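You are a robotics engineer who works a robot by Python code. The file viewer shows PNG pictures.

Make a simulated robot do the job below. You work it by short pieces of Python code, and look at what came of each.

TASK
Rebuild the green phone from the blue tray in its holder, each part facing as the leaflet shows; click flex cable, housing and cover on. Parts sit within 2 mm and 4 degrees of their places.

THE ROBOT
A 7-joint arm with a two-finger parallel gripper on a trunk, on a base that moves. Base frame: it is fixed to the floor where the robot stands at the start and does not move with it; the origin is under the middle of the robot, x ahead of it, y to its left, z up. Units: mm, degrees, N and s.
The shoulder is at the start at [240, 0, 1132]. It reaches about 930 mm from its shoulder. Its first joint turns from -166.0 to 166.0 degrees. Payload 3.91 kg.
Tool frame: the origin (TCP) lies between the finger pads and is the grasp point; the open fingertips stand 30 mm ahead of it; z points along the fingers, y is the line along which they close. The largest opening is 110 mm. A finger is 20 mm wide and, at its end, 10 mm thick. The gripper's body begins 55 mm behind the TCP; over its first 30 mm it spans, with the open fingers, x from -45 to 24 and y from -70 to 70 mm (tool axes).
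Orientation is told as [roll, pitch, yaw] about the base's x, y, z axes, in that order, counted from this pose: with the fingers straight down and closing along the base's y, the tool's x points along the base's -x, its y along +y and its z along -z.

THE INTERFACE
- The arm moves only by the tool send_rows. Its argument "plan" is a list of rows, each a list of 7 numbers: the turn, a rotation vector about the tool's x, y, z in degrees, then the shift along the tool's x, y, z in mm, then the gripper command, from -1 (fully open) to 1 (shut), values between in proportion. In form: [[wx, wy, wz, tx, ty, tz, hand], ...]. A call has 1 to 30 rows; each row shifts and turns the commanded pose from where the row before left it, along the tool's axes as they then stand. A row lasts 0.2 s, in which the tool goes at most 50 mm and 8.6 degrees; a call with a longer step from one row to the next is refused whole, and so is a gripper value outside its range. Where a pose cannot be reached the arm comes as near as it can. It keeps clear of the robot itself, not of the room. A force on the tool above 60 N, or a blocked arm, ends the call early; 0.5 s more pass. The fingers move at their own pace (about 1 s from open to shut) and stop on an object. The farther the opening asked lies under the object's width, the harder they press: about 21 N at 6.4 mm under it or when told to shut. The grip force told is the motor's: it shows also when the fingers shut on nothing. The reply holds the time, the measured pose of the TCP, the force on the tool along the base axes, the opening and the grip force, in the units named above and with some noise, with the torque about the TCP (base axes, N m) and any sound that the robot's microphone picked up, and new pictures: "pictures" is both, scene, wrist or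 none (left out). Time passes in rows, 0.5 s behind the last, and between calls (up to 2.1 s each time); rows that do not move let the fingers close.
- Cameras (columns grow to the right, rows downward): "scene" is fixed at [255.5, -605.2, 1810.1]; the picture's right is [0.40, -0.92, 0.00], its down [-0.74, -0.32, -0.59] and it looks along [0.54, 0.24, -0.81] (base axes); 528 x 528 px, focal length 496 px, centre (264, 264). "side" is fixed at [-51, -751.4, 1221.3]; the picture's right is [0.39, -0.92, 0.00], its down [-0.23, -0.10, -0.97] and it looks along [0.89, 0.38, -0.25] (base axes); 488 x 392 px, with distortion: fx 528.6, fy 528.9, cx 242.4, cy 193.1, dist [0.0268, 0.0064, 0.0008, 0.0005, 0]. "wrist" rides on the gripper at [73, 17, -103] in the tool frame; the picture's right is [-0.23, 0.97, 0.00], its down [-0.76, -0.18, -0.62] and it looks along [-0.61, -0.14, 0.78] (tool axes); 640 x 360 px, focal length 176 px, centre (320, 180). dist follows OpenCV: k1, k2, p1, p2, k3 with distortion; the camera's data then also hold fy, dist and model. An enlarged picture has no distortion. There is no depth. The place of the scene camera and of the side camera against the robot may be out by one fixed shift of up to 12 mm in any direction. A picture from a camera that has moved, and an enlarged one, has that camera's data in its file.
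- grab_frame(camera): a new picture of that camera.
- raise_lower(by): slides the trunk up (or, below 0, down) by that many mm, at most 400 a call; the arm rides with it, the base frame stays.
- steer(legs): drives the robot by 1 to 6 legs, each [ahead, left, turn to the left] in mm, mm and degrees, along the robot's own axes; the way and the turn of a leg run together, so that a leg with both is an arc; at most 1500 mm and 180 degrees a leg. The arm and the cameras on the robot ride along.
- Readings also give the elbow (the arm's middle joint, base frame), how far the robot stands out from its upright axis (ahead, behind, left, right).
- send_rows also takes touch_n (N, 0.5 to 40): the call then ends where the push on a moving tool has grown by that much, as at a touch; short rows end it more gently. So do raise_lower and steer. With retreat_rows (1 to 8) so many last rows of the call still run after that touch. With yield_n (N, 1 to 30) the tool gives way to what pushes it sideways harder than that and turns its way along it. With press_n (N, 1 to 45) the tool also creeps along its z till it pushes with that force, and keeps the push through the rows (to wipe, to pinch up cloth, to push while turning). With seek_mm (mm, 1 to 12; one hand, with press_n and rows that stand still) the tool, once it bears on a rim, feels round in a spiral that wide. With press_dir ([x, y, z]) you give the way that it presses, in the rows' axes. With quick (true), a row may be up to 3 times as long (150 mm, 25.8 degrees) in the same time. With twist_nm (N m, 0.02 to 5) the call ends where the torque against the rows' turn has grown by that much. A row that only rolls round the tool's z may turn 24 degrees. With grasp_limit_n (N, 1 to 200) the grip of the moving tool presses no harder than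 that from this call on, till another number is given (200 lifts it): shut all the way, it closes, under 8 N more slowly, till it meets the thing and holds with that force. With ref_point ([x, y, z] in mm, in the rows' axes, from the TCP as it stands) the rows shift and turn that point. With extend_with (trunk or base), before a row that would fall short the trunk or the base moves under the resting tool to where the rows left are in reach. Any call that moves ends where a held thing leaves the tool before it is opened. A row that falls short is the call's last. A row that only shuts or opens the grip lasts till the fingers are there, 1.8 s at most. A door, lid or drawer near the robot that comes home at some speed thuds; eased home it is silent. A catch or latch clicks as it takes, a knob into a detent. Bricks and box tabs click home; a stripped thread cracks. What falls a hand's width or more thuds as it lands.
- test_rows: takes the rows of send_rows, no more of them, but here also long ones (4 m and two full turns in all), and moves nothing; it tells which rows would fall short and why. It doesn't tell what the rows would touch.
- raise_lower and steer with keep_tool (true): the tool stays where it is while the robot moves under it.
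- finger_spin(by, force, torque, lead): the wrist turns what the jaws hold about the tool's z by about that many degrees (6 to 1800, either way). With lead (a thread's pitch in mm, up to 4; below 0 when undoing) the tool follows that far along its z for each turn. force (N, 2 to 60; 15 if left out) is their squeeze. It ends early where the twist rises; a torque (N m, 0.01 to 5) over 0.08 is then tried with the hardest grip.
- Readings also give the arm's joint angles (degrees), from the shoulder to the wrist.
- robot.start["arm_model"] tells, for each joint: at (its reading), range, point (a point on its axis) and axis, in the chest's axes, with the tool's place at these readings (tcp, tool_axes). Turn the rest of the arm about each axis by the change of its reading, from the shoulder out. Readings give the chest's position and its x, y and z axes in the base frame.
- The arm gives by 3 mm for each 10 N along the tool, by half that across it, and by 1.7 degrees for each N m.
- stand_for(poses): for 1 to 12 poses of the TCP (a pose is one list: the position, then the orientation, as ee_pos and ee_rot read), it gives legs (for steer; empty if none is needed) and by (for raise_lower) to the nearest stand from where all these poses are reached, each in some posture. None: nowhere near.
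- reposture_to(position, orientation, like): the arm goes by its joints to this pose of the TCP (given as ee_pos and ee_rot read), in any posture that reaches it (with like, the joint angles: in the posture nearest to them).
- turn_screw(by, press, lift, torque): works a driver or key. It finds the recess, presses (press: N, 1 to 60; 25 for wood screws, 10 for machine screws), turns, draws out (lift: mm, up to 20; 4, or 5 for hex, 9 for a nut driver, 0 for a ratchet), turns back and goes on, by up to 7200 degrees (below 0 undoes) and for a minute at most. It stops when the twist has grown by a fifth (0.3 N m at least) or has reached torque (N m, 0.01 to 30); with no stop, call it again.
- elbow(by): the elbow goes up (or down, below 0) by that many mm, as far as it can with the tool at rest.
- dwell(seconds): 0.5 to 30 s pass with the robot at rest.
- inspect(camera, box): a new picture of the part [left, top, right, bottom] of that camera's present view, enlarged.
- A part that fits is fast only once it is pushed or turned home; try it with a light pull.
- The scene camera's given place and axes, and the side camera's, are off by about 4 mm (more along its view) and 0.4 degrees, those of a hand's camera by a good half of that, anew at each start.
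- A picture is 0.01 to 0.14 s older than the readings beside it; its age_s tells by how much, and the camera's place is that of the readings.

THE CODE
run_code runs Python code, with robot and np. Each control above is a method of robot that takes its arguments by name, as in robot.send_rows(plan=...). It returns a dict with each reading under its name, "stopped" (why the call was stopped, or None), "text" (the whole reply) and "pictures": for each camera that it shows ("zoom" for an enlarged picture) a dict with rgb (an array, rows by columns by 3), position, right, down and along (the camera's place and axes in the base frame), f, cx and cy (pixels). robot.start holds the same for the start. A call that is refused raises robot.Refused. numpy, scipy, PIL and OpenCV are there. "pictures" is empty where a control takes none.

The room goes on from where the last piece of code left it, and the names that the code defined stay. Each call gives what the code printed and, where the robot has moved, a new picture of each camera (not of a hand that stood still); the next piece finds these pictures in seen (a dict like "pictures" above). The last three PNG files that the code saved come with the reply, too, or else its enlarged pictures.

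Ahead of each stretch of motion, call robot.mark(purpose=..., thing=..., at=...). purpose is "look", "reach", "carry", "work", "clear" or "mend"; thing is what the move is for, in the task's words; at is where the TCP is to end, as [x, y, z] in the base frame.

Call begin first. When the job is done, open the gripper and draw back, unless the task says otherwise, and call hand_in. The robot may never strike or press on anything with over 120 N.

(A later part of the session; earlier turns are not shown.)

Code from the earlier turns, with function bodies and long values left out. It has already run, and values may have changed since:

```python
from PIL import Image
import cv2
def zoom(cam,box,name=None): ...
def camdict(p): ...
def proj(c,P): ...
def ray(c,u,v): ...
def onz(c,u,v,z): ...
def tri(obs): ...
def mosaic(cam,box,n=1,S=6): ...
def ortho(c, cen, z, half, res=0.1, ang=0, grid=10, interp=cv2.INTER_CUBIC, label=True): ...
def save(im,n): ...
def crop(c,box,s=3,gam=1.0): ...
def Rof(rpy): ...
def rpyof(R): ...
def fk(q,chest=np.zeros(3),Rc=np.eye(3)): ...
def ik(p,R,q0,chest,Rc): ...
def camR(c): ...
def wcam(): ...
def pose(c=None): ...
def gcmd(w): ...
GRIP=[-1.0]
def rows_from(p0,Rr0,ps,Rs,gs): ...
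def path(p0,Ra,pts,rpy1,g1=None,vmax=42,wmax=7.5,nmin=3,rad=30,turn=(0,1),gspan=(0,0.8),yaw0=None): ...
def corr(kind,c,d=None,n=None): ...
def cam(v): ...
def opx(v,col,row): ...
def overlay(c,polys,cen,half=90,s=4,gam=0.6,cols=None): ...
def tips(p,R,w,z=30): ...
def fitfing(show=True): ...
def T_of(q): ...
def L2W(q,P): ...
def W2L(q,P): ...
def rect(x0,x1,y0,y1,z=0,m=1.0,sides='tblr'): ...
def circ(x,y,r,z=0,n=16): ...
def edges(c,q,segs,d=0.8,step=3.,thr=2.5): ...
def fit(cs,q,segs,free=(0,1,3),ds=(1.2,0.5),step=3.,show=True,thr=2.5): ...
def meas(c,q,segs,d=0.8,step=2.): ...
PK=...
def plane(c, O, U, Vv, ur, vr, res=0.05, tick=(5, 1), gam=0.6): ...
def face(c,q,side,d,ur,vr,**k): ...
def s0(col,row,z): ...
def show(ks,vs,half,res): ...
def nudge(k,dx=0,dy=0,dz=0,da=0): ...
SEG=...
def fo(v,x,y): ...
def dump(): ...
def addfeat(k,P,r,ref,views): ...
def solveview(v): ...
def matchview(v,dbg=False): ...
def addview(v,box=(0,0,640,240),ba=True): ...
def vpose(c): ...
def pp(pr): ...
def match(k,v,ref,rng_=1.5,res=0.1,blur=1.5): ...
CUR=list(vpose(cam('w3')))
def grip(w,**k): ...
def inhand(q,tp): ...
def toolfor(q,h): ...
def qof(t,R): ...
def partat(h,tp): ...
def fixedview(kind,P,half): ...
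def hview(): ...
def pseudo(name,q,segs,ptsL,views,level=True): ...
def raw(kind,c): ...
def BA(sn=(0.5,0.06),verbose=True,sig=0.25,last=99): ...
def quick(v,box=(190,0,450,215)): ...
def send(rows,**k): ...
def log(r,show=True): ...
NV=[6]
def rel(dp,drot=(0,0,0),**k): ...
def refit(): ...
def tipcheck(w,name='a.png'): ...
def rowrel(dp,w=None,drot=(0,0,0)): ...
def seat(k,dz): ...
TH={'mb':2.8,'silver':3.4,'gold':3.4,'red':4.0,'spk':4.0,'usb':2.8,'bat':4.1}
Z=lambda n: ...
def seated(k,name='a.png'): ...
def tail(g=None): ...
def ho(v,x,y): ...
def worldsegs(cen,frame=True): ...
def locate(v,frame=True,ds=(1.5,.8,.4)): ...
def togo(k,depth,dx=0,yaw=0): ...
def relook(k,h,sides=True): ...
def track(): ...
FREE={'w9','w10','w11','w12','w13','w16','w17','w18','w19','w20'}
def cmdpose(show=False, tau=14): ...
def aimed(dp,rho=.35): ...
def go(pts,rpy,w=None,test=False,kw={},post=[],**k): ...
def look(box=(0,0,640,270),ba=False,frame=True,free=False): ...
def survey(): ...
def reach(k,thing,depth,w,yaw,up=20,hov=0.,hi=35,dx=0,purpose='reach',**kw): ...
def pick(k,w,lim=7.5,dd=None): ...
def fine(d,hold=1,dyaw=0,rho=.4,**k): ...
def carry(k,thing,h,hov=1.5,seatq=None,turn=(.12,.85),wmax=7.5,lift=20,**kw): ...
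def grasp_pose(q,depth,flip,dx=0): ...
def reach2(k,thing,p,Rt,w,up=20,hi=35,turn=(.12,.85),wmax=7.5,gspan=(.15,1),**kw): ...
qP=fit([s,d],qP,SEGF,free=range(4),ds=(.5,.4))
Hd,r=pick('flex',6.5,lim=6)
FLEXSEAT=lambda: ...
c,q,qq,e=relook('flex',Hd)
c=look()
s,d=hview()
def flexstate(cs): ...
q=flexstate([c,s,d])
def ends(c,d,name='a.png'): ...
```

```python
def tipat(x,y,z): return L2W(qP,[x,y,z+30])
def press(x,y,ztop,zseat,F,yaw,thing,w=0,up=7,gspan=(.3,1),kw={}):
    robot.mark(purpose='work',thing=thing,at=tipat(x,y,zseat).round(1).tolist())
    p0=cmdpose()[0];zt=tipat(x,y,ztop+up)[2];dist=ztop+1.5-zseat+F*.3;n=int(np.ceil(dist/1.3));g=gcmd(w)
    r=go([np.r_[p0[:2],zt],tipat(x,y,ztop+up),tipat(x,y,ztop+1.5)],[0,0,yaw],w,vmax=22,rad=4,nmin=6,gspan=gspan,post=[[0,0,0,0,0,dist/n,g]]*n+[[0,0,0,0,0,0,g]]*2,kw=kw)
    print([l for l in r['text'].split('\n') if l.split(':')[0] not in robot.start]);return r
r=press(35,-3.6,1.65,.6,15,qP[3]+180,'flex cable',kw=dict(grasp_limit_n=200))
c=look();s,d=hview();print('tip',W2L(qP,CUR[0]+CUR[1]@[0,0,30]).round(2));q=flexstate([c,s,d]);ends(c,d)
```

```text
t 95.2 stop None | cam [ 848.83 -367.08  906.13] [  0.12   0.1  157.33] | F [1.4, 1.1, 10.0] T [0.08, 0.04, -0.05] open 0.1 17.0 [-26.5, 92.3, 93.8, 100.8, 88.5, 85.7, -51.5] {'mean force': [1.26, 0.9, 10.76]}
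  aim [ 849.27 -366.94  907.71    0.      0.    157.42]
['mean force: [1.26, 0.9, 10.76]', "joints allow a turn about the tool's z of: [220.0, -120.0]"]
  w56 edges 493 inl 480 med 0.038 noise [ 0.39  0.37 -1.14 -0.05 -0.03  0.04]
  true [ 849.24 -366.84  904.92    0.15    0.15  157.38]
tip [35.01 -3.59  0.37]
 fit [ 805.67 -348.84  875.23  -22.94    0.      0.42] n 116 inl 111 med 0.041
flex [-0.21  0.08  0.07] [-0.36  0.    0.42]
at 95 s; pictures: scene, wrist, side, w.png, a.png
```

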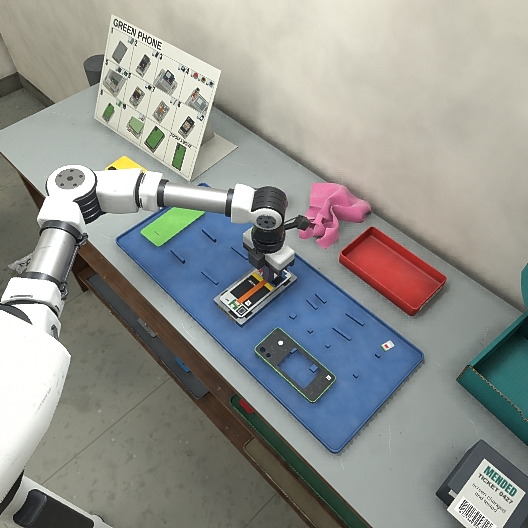

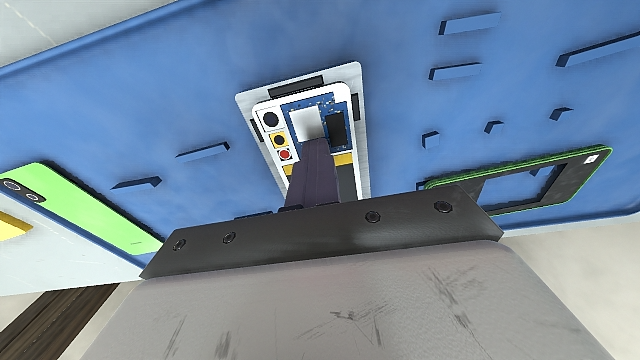

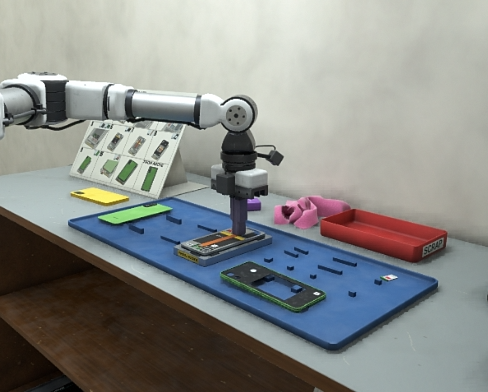

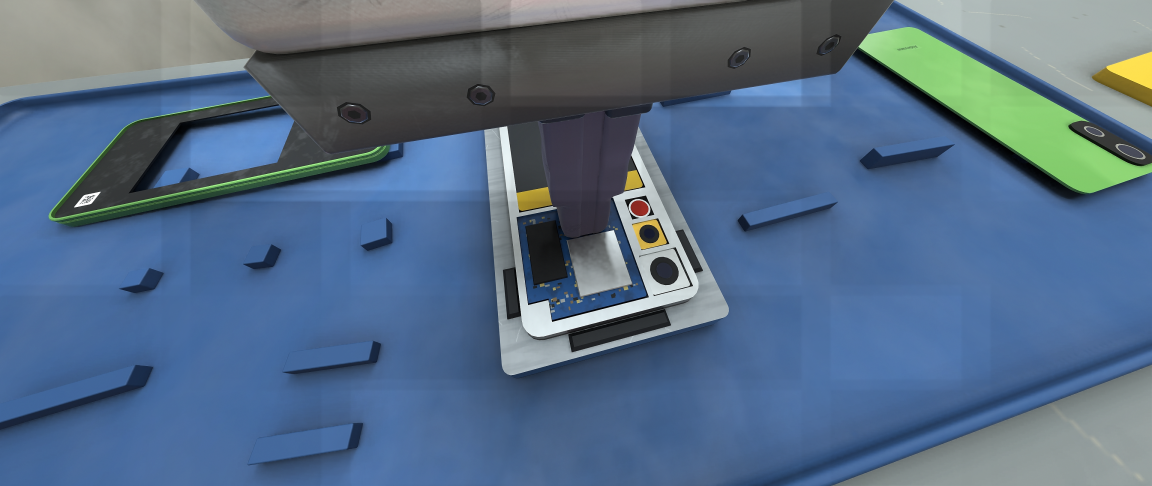

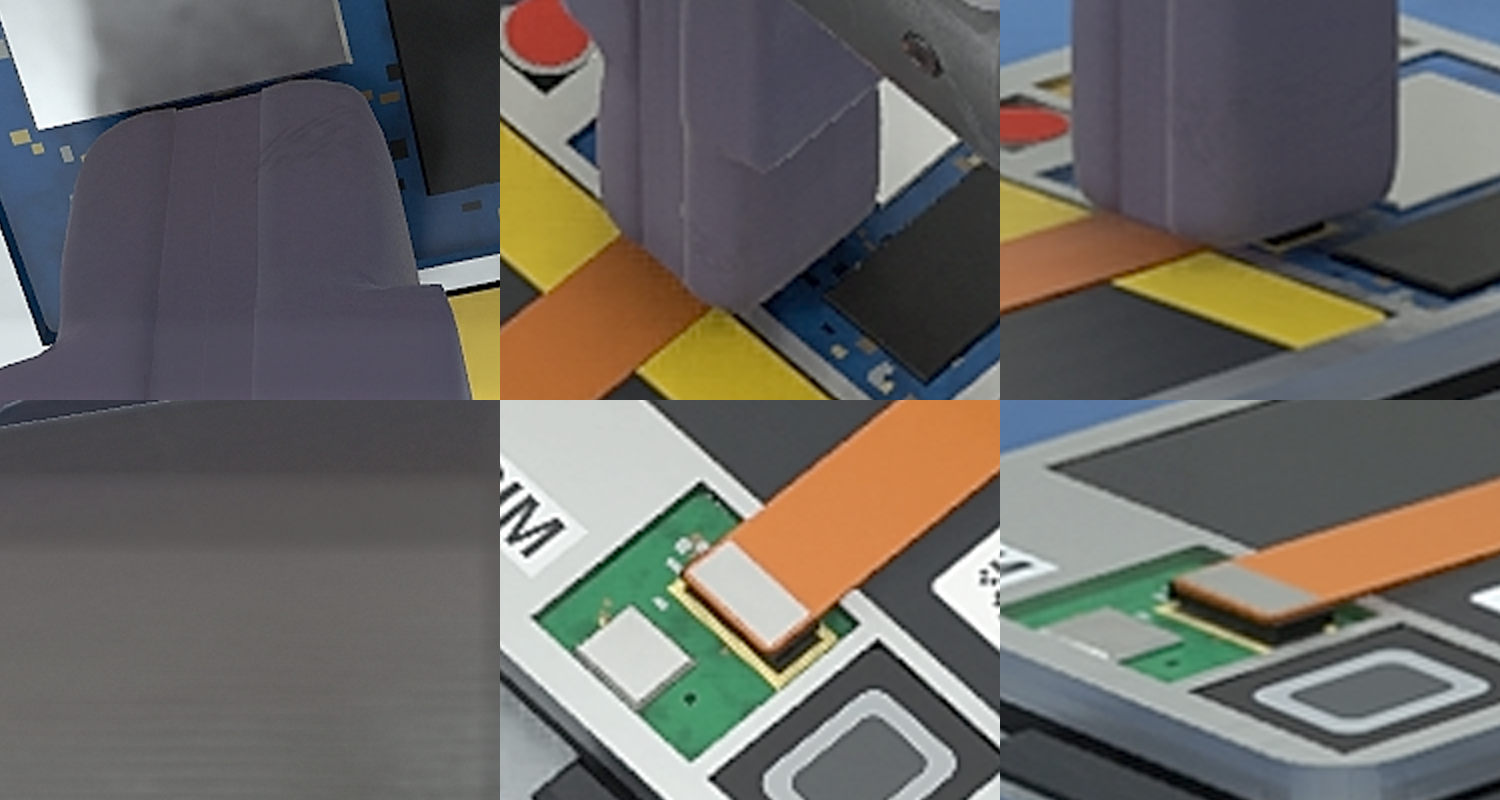

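```python
def press(x,y,ztop,zseat,F,yaw,thing,w=0,up=7,gspan=(.3,1),kw={},vmax=25):
    robot.mark(purpose='work',thing=thing,at=tipat(x,y,zseat).round(1).tolist())
    p0=cmdpose()[0];zt=tipat(x,y,ztop+up)[2];dist=ztop+1.5-zseat+F*.38;n=int(np.ceil(dist/2));g=gcmd(w)
    r=go([np.r_[p0[:2],zt],tipat(x,y,ztop+up),tipat(x,y,ztop+1.5)],[0,0,yaw],w,vmax=vmax,rad=4,nmin=8,gspan=gspan,post=[[0,0,0,0,0,dist/n,g]]*n+[[0,0,0,0,0,0,g]]*2,kw=kw)
    print([l for l in r['text'].split('\n') if l.split(':')[0] not in robot.start]);return r
p0,R_=cmdpose();print(np.round(path(p0,R_,[np.r_[p0[:2],tipat(0,0,9)[2]],tipat(-58,-3.6,9),tipat(-58,-3.6,3)],[0,0,qP[3]+180],vmax=25,rad=4,nmin=8),1)[:,3:6])
r=press(-58,-3.6,1.65,.6,15,qP[3]+180,'flex cable')
c=look();s,d=hview();print('tip',W2L(qP,CUR[0]+CUR[1]@[0,0,30]).round(2));q=flexstate([c,s,d]);ends(c,d)
```

```text
[[  0.    0.   -4.1]
 [ -4.8   0.   -8.8]
 [-18.8  -0.    0. ]
 [-19.5   0.    0. ]
 [-19.5  -0.    0. ]
 [-18.8   0.    0. ]
 [-11.4  -0.    2. ]
 [ -0.2   0.    4. ]]
t 98.3 stop None | cam [ 764.73 -330.99  904.21] [  0.2    0.34 157.24] | F [-1.1, 1.0, 14.8] T [0.01, -0.03, -0.01] open 0.1 16.0 [-36.1, 92.6, 93.5, 120.3, 89.6, 85.4, -61.5] {'mean force': [0.15, 0.91, 13.69]}
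  aim [ 763.4  -331.23  907.71    0.      0.    157.42]
['mean force: [0.15, 0.91, 13.69]', "joints allow a turn about the tool's z of: [230.0, -110.0]"]
  w57 edges 463 inl 404 med 0.032 noise [-1.78  0.25  0.64 -0.    0.05  0.12]
  true [ 762.77 -330.85  904.9     0.23    0.29  157.36]
tip [-58.58  -3.62   0.35]
 fit [ 805.62 -349.03  875.2   -22.65    0.     -0.65] n 122 inl 120 med 0.041
flex [-0.18 -0.13  0.04] [-0.07  0.   -0.65]
at 98 s; pictures: scene, wrist, side, w.png, a.png
```

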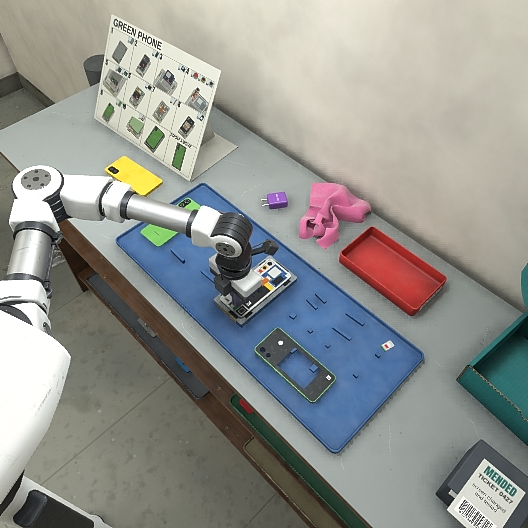

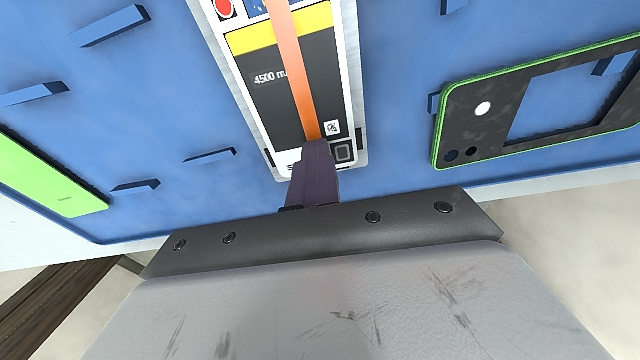

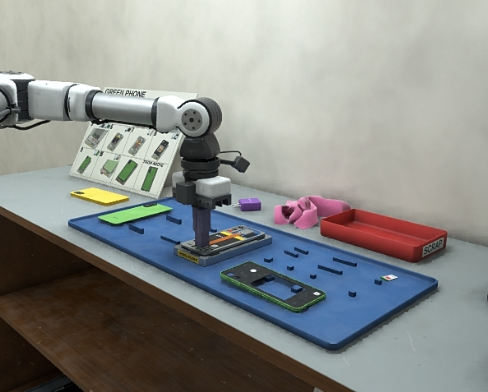

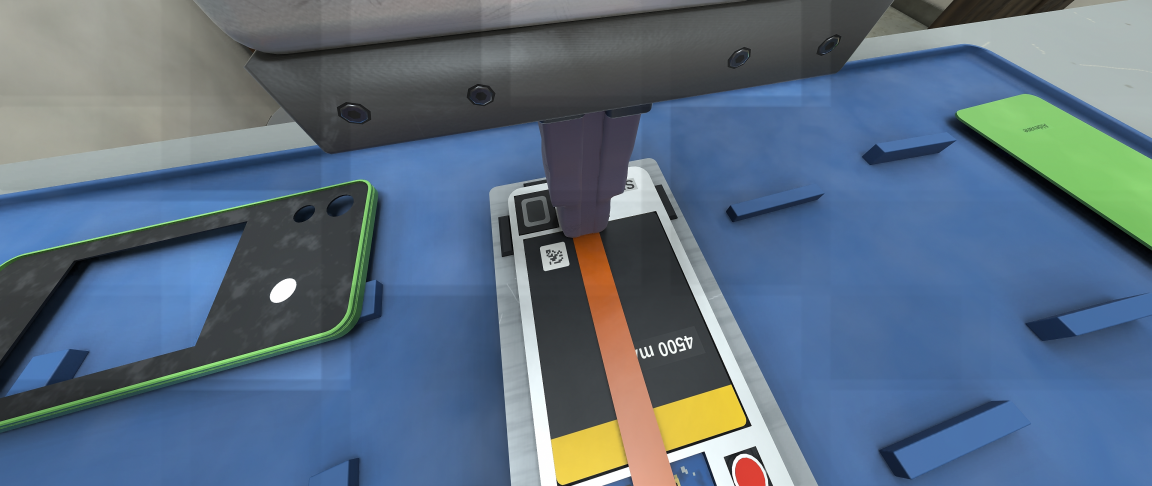

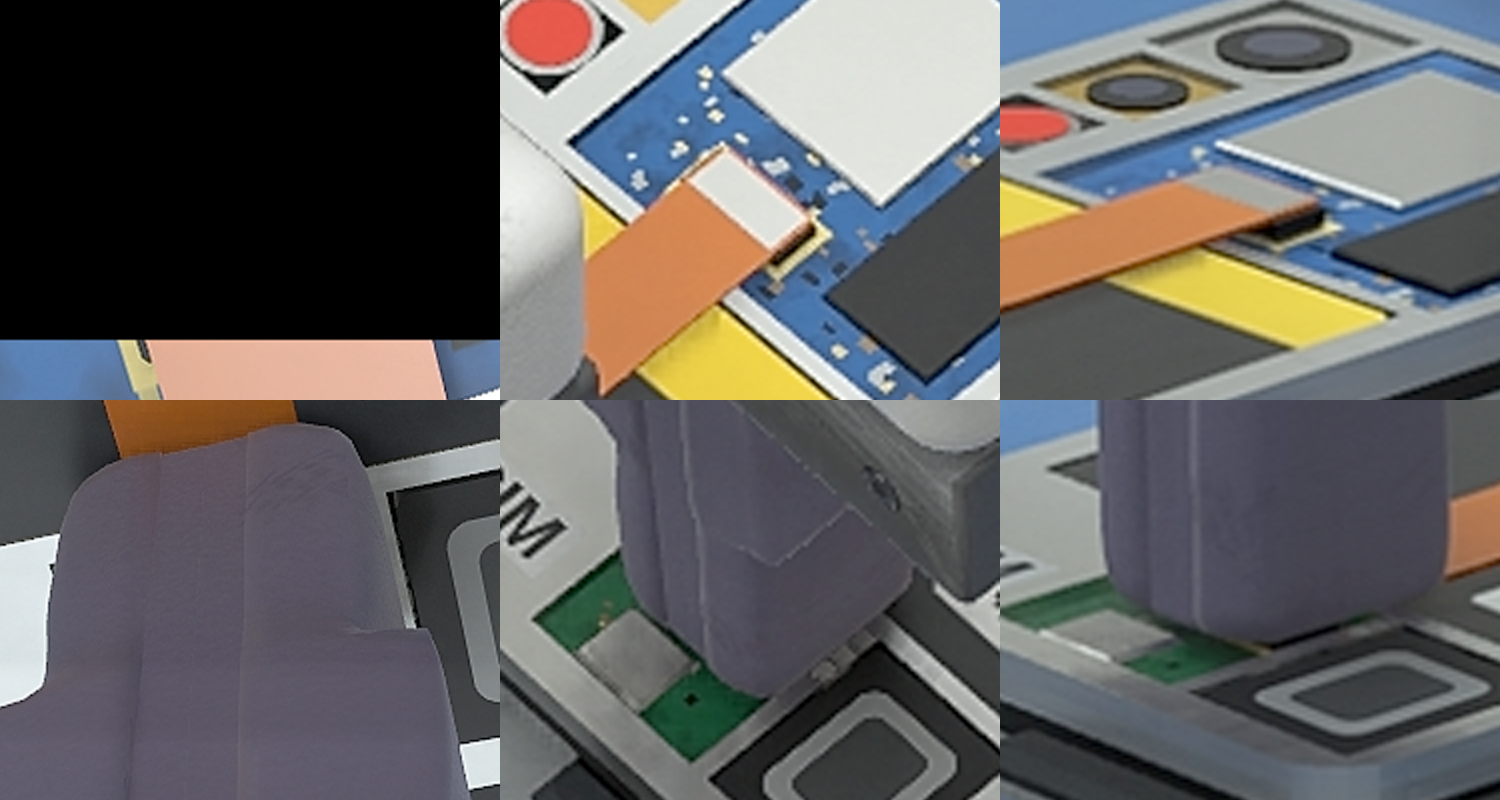

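```python
robot.mark(purpose='work',thing='flex cable',at=tipat(-12,-3.6,4).round(1).tolist())
p0=cmdpose()[0]
r=go([np.r_[p0[:2],tipat(0,0,8)[2]],tipat(-12,-3.6,8),tipat(-12,-3.6,4)],[0,0,qP[3]+180],vmax=18,rad=4,nmin=7)
c=look(free=True);s,d=hview();print('tip',W2L(qP,CUR[0]+CUR[1]@[0,0,30]).round(2));q=flexstate([c,s,d]);ends(c,d)
```

```text
t 100.2 stop None | cam [ 805.79 -348.89  907.53] [  0.24   0.08 157.35] | F [0.8, 0.3, -0.4] T [-0.03, -0.01, 0.01] open 0.1 16.0 [-31.5, 92.9, 93.2, 111.0, 88.4, 85.9, -56.7] {}
  aim [ 805.87 -348.89  908.56    0.      0.    157.42]
  w58 edges 628 inl 507 med 0.05 noise [-0.14 -0.58  1.02  0.04  0.08 -0.  ]
  true [ 805.52 -349.39  908.66    0.24   -0.01  157.34]
tip [-12.14  -4.32   4.1 ]
 fit [ 806.   -348.69  875.63  -23.02    0.      0.09] n 77 inl 72 med 0.068
flex [0.04 0.34 0.47] [-0.43  0.    0.09]
at 100 s; pictures: scene, wrist, side, w.png, a.png
```

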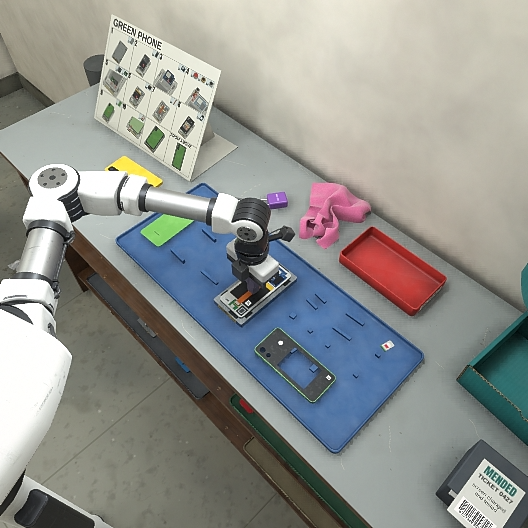

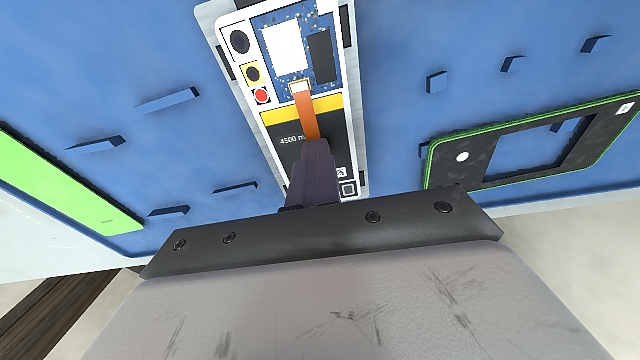

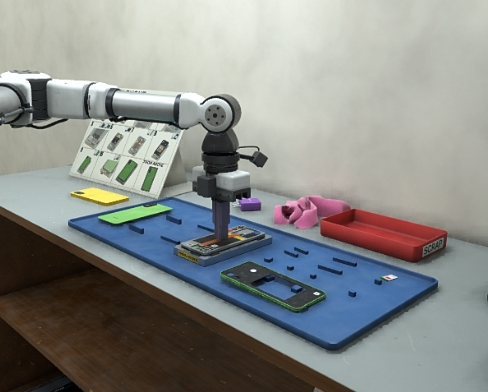

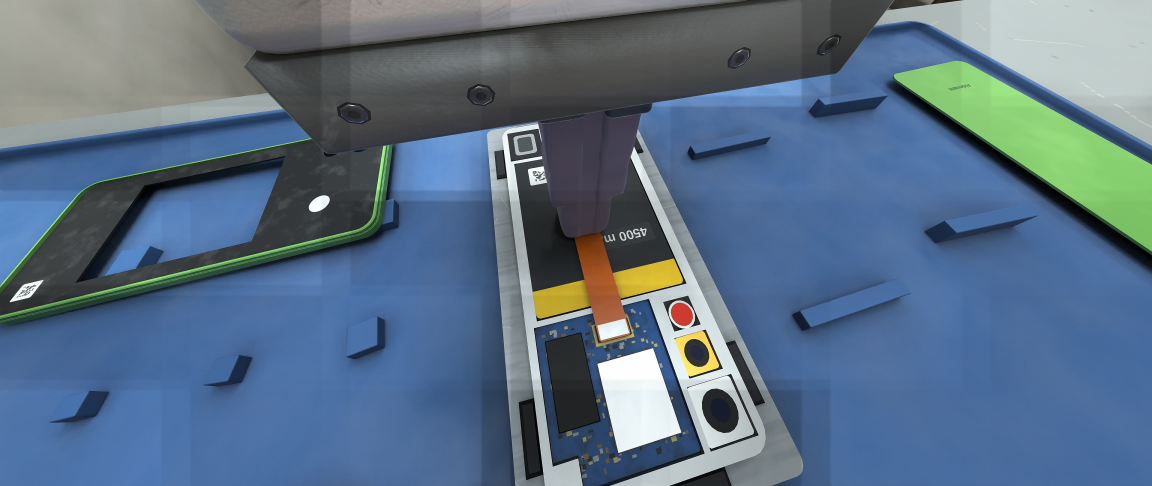

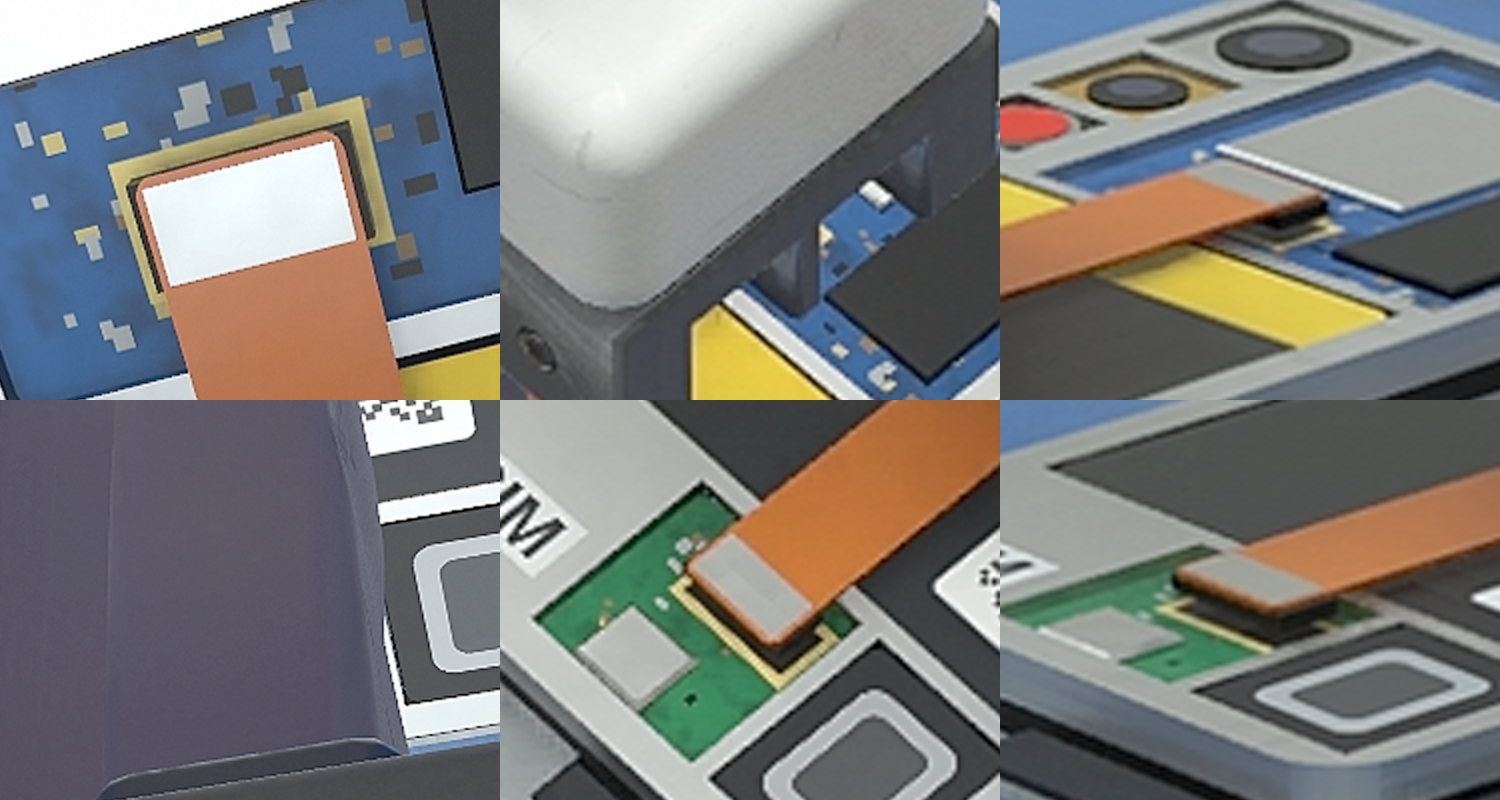

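```python
robot.mark(purpose='work',thing='flex cable',at=tipat(-12,-3.6,.4).round(1).tolist())
def push(dist,n,hold=2):
    r=send([[0,0,0,0,0,dist/n,GRIP[0]]]*n+Z(hold));print([l for l in r['text'].split('\n') if l.split(':')[0] not in robot.start]);return r
r=push(3.6+7.2,7)
c=look();s,d=hview();print('tip',W2L(qP,CUR[0]+CUR[1]@[0,0,30]).round(2));q=flexstate([c,s,d]);ends(c,d)
```

```text
t 102.0 stop None | cam [ 805.43 -348.21  904.68] [  0.24   0.11 157.25] | F [-2.9, 0.2, 14.9] T [0.01, 0.07, 0.01] open 0.1 17.3 [-31.6, 92.5, 93.6, 110.9, 88.9, 85.5, -56.5] {'mean force': [-2.41, 0.04, 15.64]}
['mean force: [-2.41, 0.04, 15.64]', "joints allow a turn about the tool's z of: [220.0, -110.0]"]
  w59 edges 578 inl 559 med 0.039 noise [ 0.05 -0.28  0.22 -0.06  0.05  0.1 ]
  true [ 805.32 -348.68  904.91    0.32    0.09  157.35]
tip [-12.55  -3.78   0.35]
 fit [ 806.04 -348.57  874.89  -22.83    0.     -0.06] n 104 inl 104 med 0.034
flex [ 0.03  0.46 -0.27] [-0.25  0.   -0.06]
at 102 s; pictures: scene, wrist, side, w.png, a.png
```

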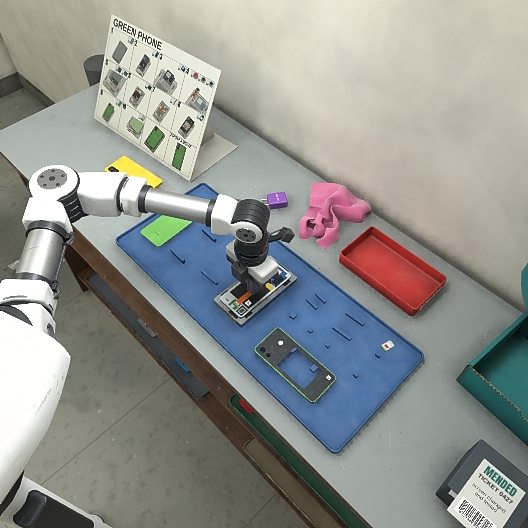

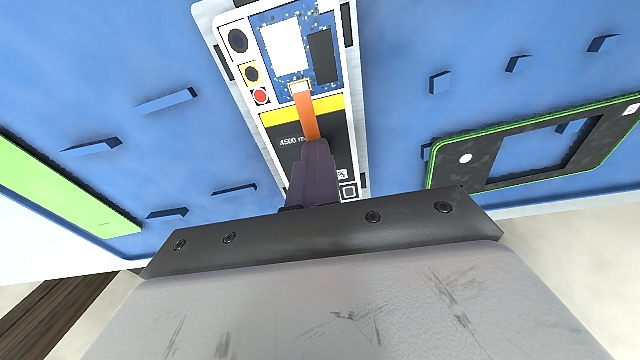

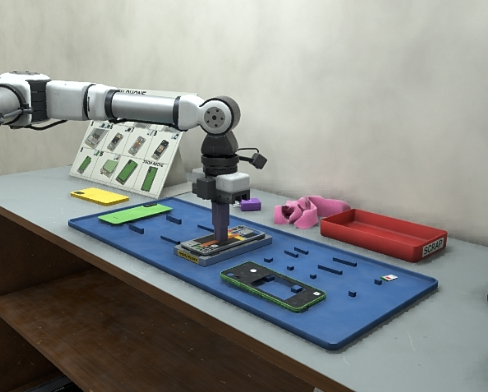

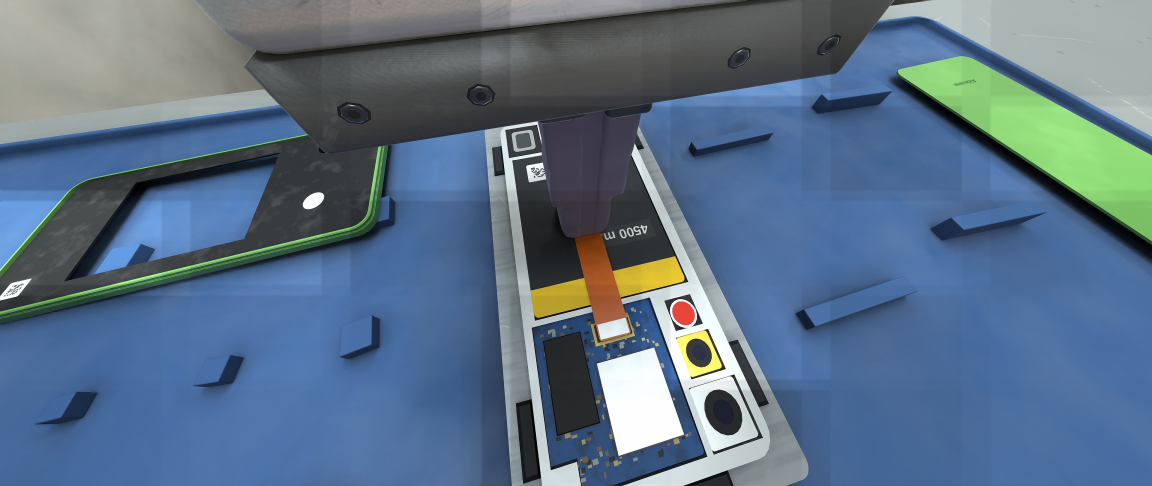

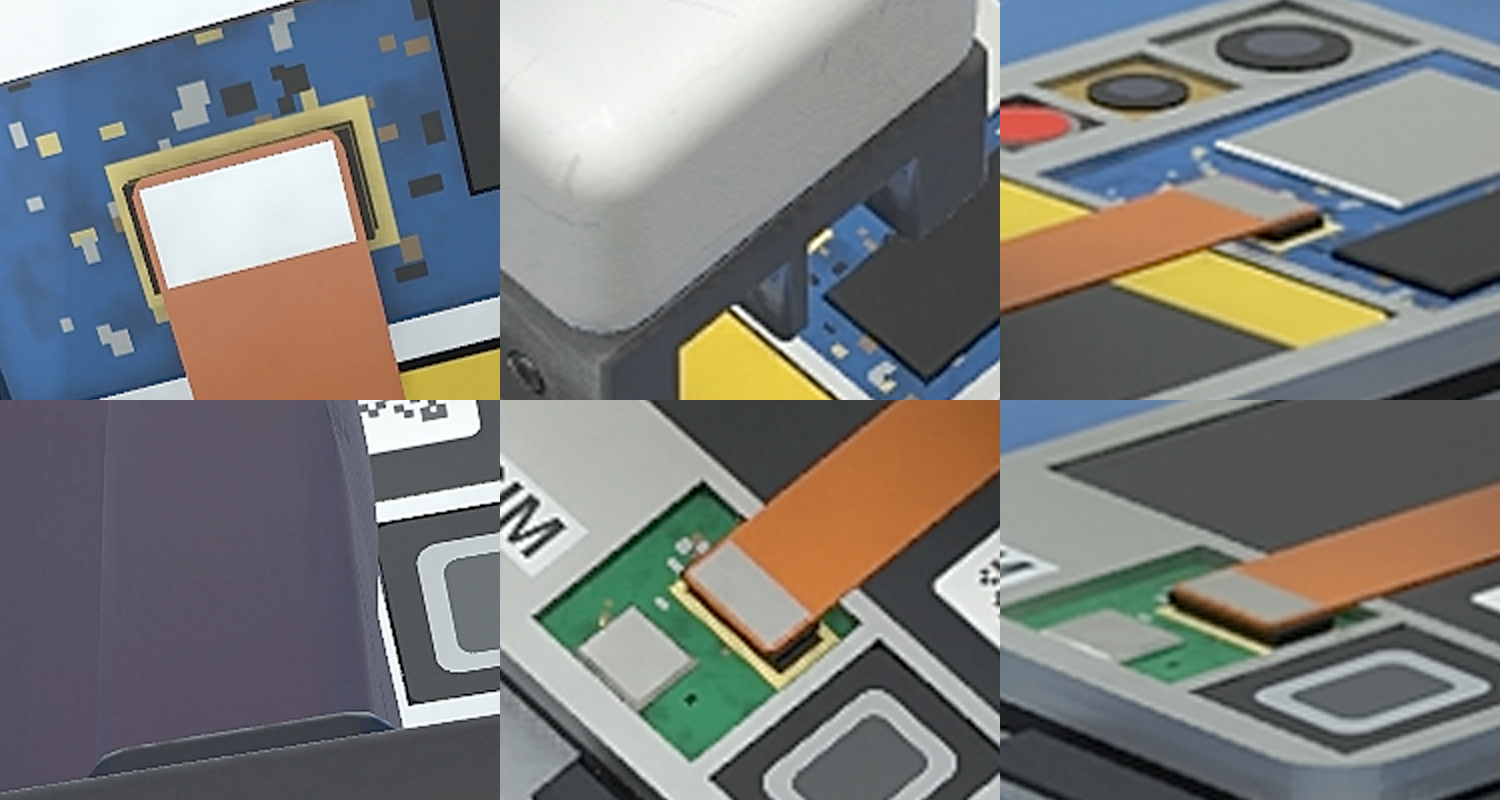

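```python
print(r['text'])
robot.mark(purpose='clear',thing='flex cable',at=tipat(-12,-3.6,8).round(1).tolist())
r=send([[0,0,0,0,0,-5,GRIP[0]]]*3)
c=look(free=True);s,d=hview();print('tip',W2L(qP,CUR[0]+CUR[1]@[0,0,30]).round(2));q=flexstate([c,s,d]);ends(c,d)
```

```text
time: 102.0
ee_pos: [805.9, -350.6, 904.7]
ee_rot: [0.1, 0.1, 157.3]
ft_force: [-2.9, 0.2, 14.9]
mean force: [-2.41, 0.04, 15.64]
wrist_torque: [0.01, 0.07, 0.01]
opening: 0.1
gripper_force: 17.3
joint angles: [-31.6, 92.5, 93.6, 110.9, 88.9, 85.5, -56.5]
elbow: [704.8, -4.6, 1132.4]
joints allow a turn about the tool's z of: [220.0, -110.0]
trunk travel left (down, up): [-637.0, 46.0]
robot x, y, heading: [144.4, -163.1, -0.0]
stands out: [753.0, 340.0, 340.0, 340.0]
chest position: [279.4, -160.5, 1121.5]
chest axes: [[1.0, 0.0, 0.0013], [0.0, 1.0, -0.0003], [-0.0013, 0.0003, 1.0]]
t 103.1 stop None | cam [ 805.52 -349.11  912.05] [  0.2    0.15 157.38] | F [-0.1, 0.8, -0.6] T [0.0, 0.01, 0.0] open 0.1 16.8 [-31.6, 93.2, 92.8, 111.1, 88.0, 86.0, -56.7] {}
  w60 edges 603 inl 586 med 0.047 noise [-0.03  0.16  0.17  0.01  0.11 -0.  ]
  true [ 805.29 -348.93  912.34    0.24    0.04  157.38]
tip [-12.5   -3.99   7.78]
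 fit [ 806.05 -348.26  875.2   -23.31    0.     -0.79] n 87 inl 65 med 0.065
flex [-0.08  0.75  0.04] [-0.72  0.   -0.79]
at 103 s; pictures: scene, wrist, side, w.png, a.png
```

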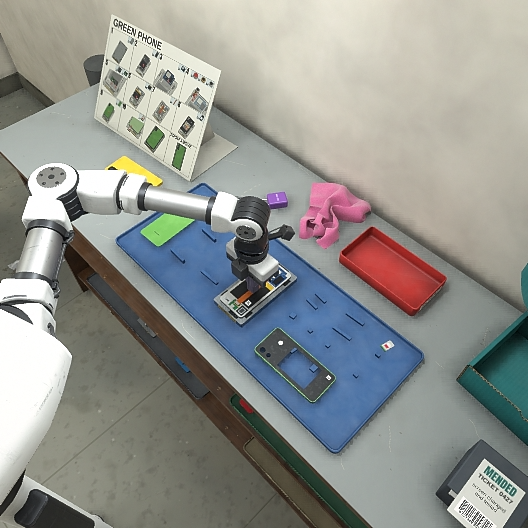

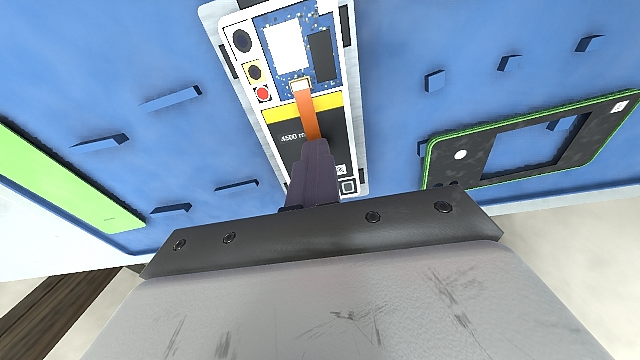

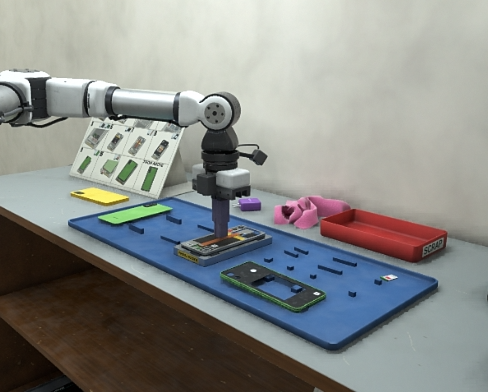

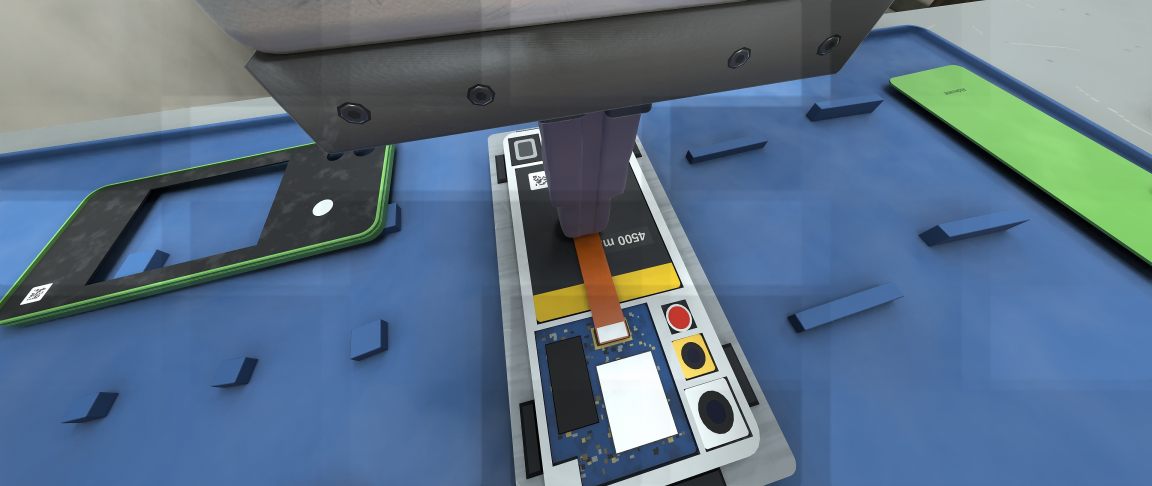

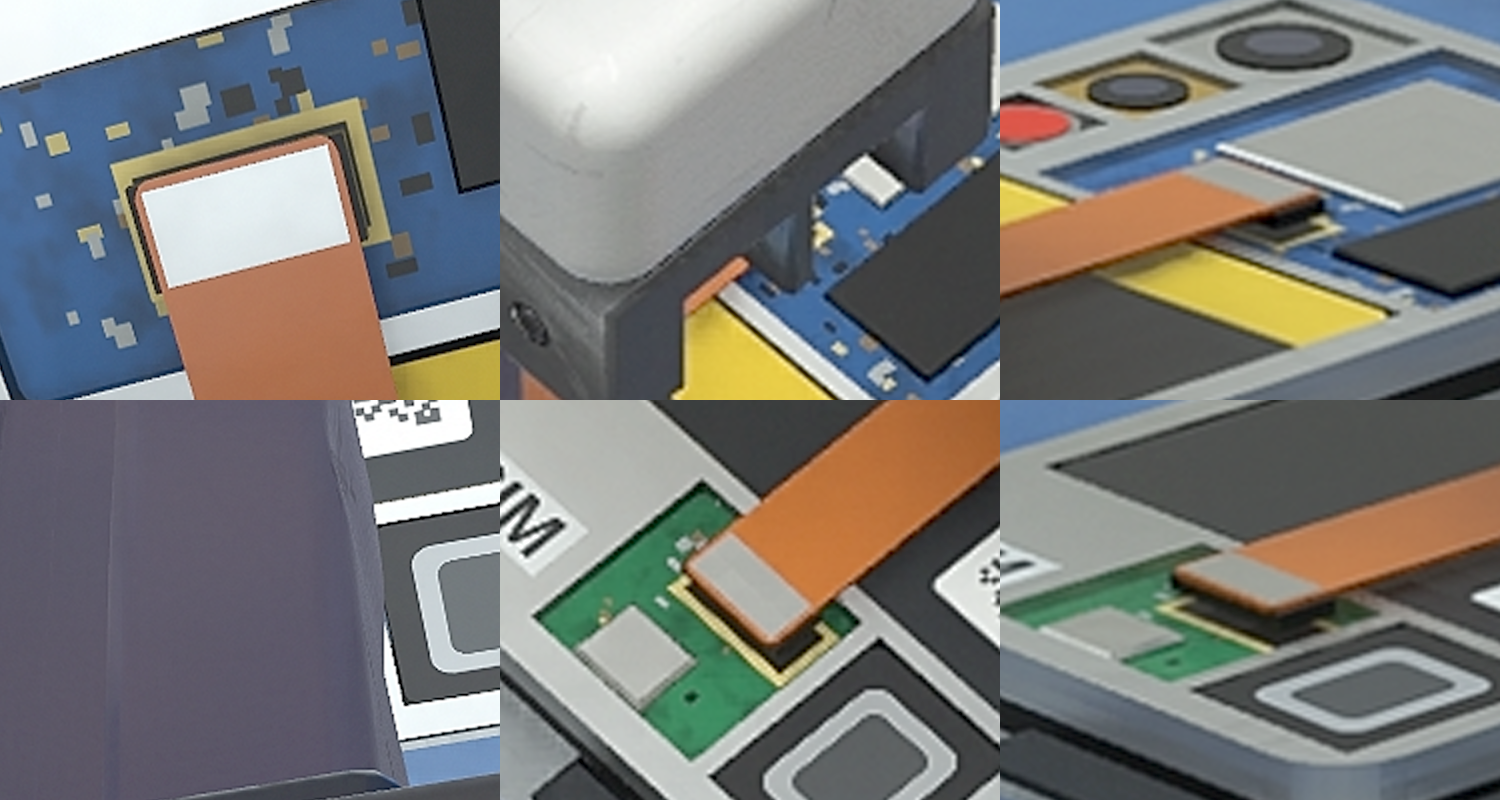

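```python
import os
print(os.getcwd(),os.listdir('keep'))
im=np.array(Image.open('leaf.png'));print(im.shape);save(im,'c.png')
c=cam('w60');s,d=hview();ends(c,d)
save(ortho(cam('w60'),qP[:2],qP[2]+1,(90,45),res=.15,ang=qP[3]),'b.png')
```

```text
/workdir/runs/start0 ['state.pkl', 'm0.pkl']
(528, 528, 3)
at 103 s; pictures: c.png, a.png, b.png
```

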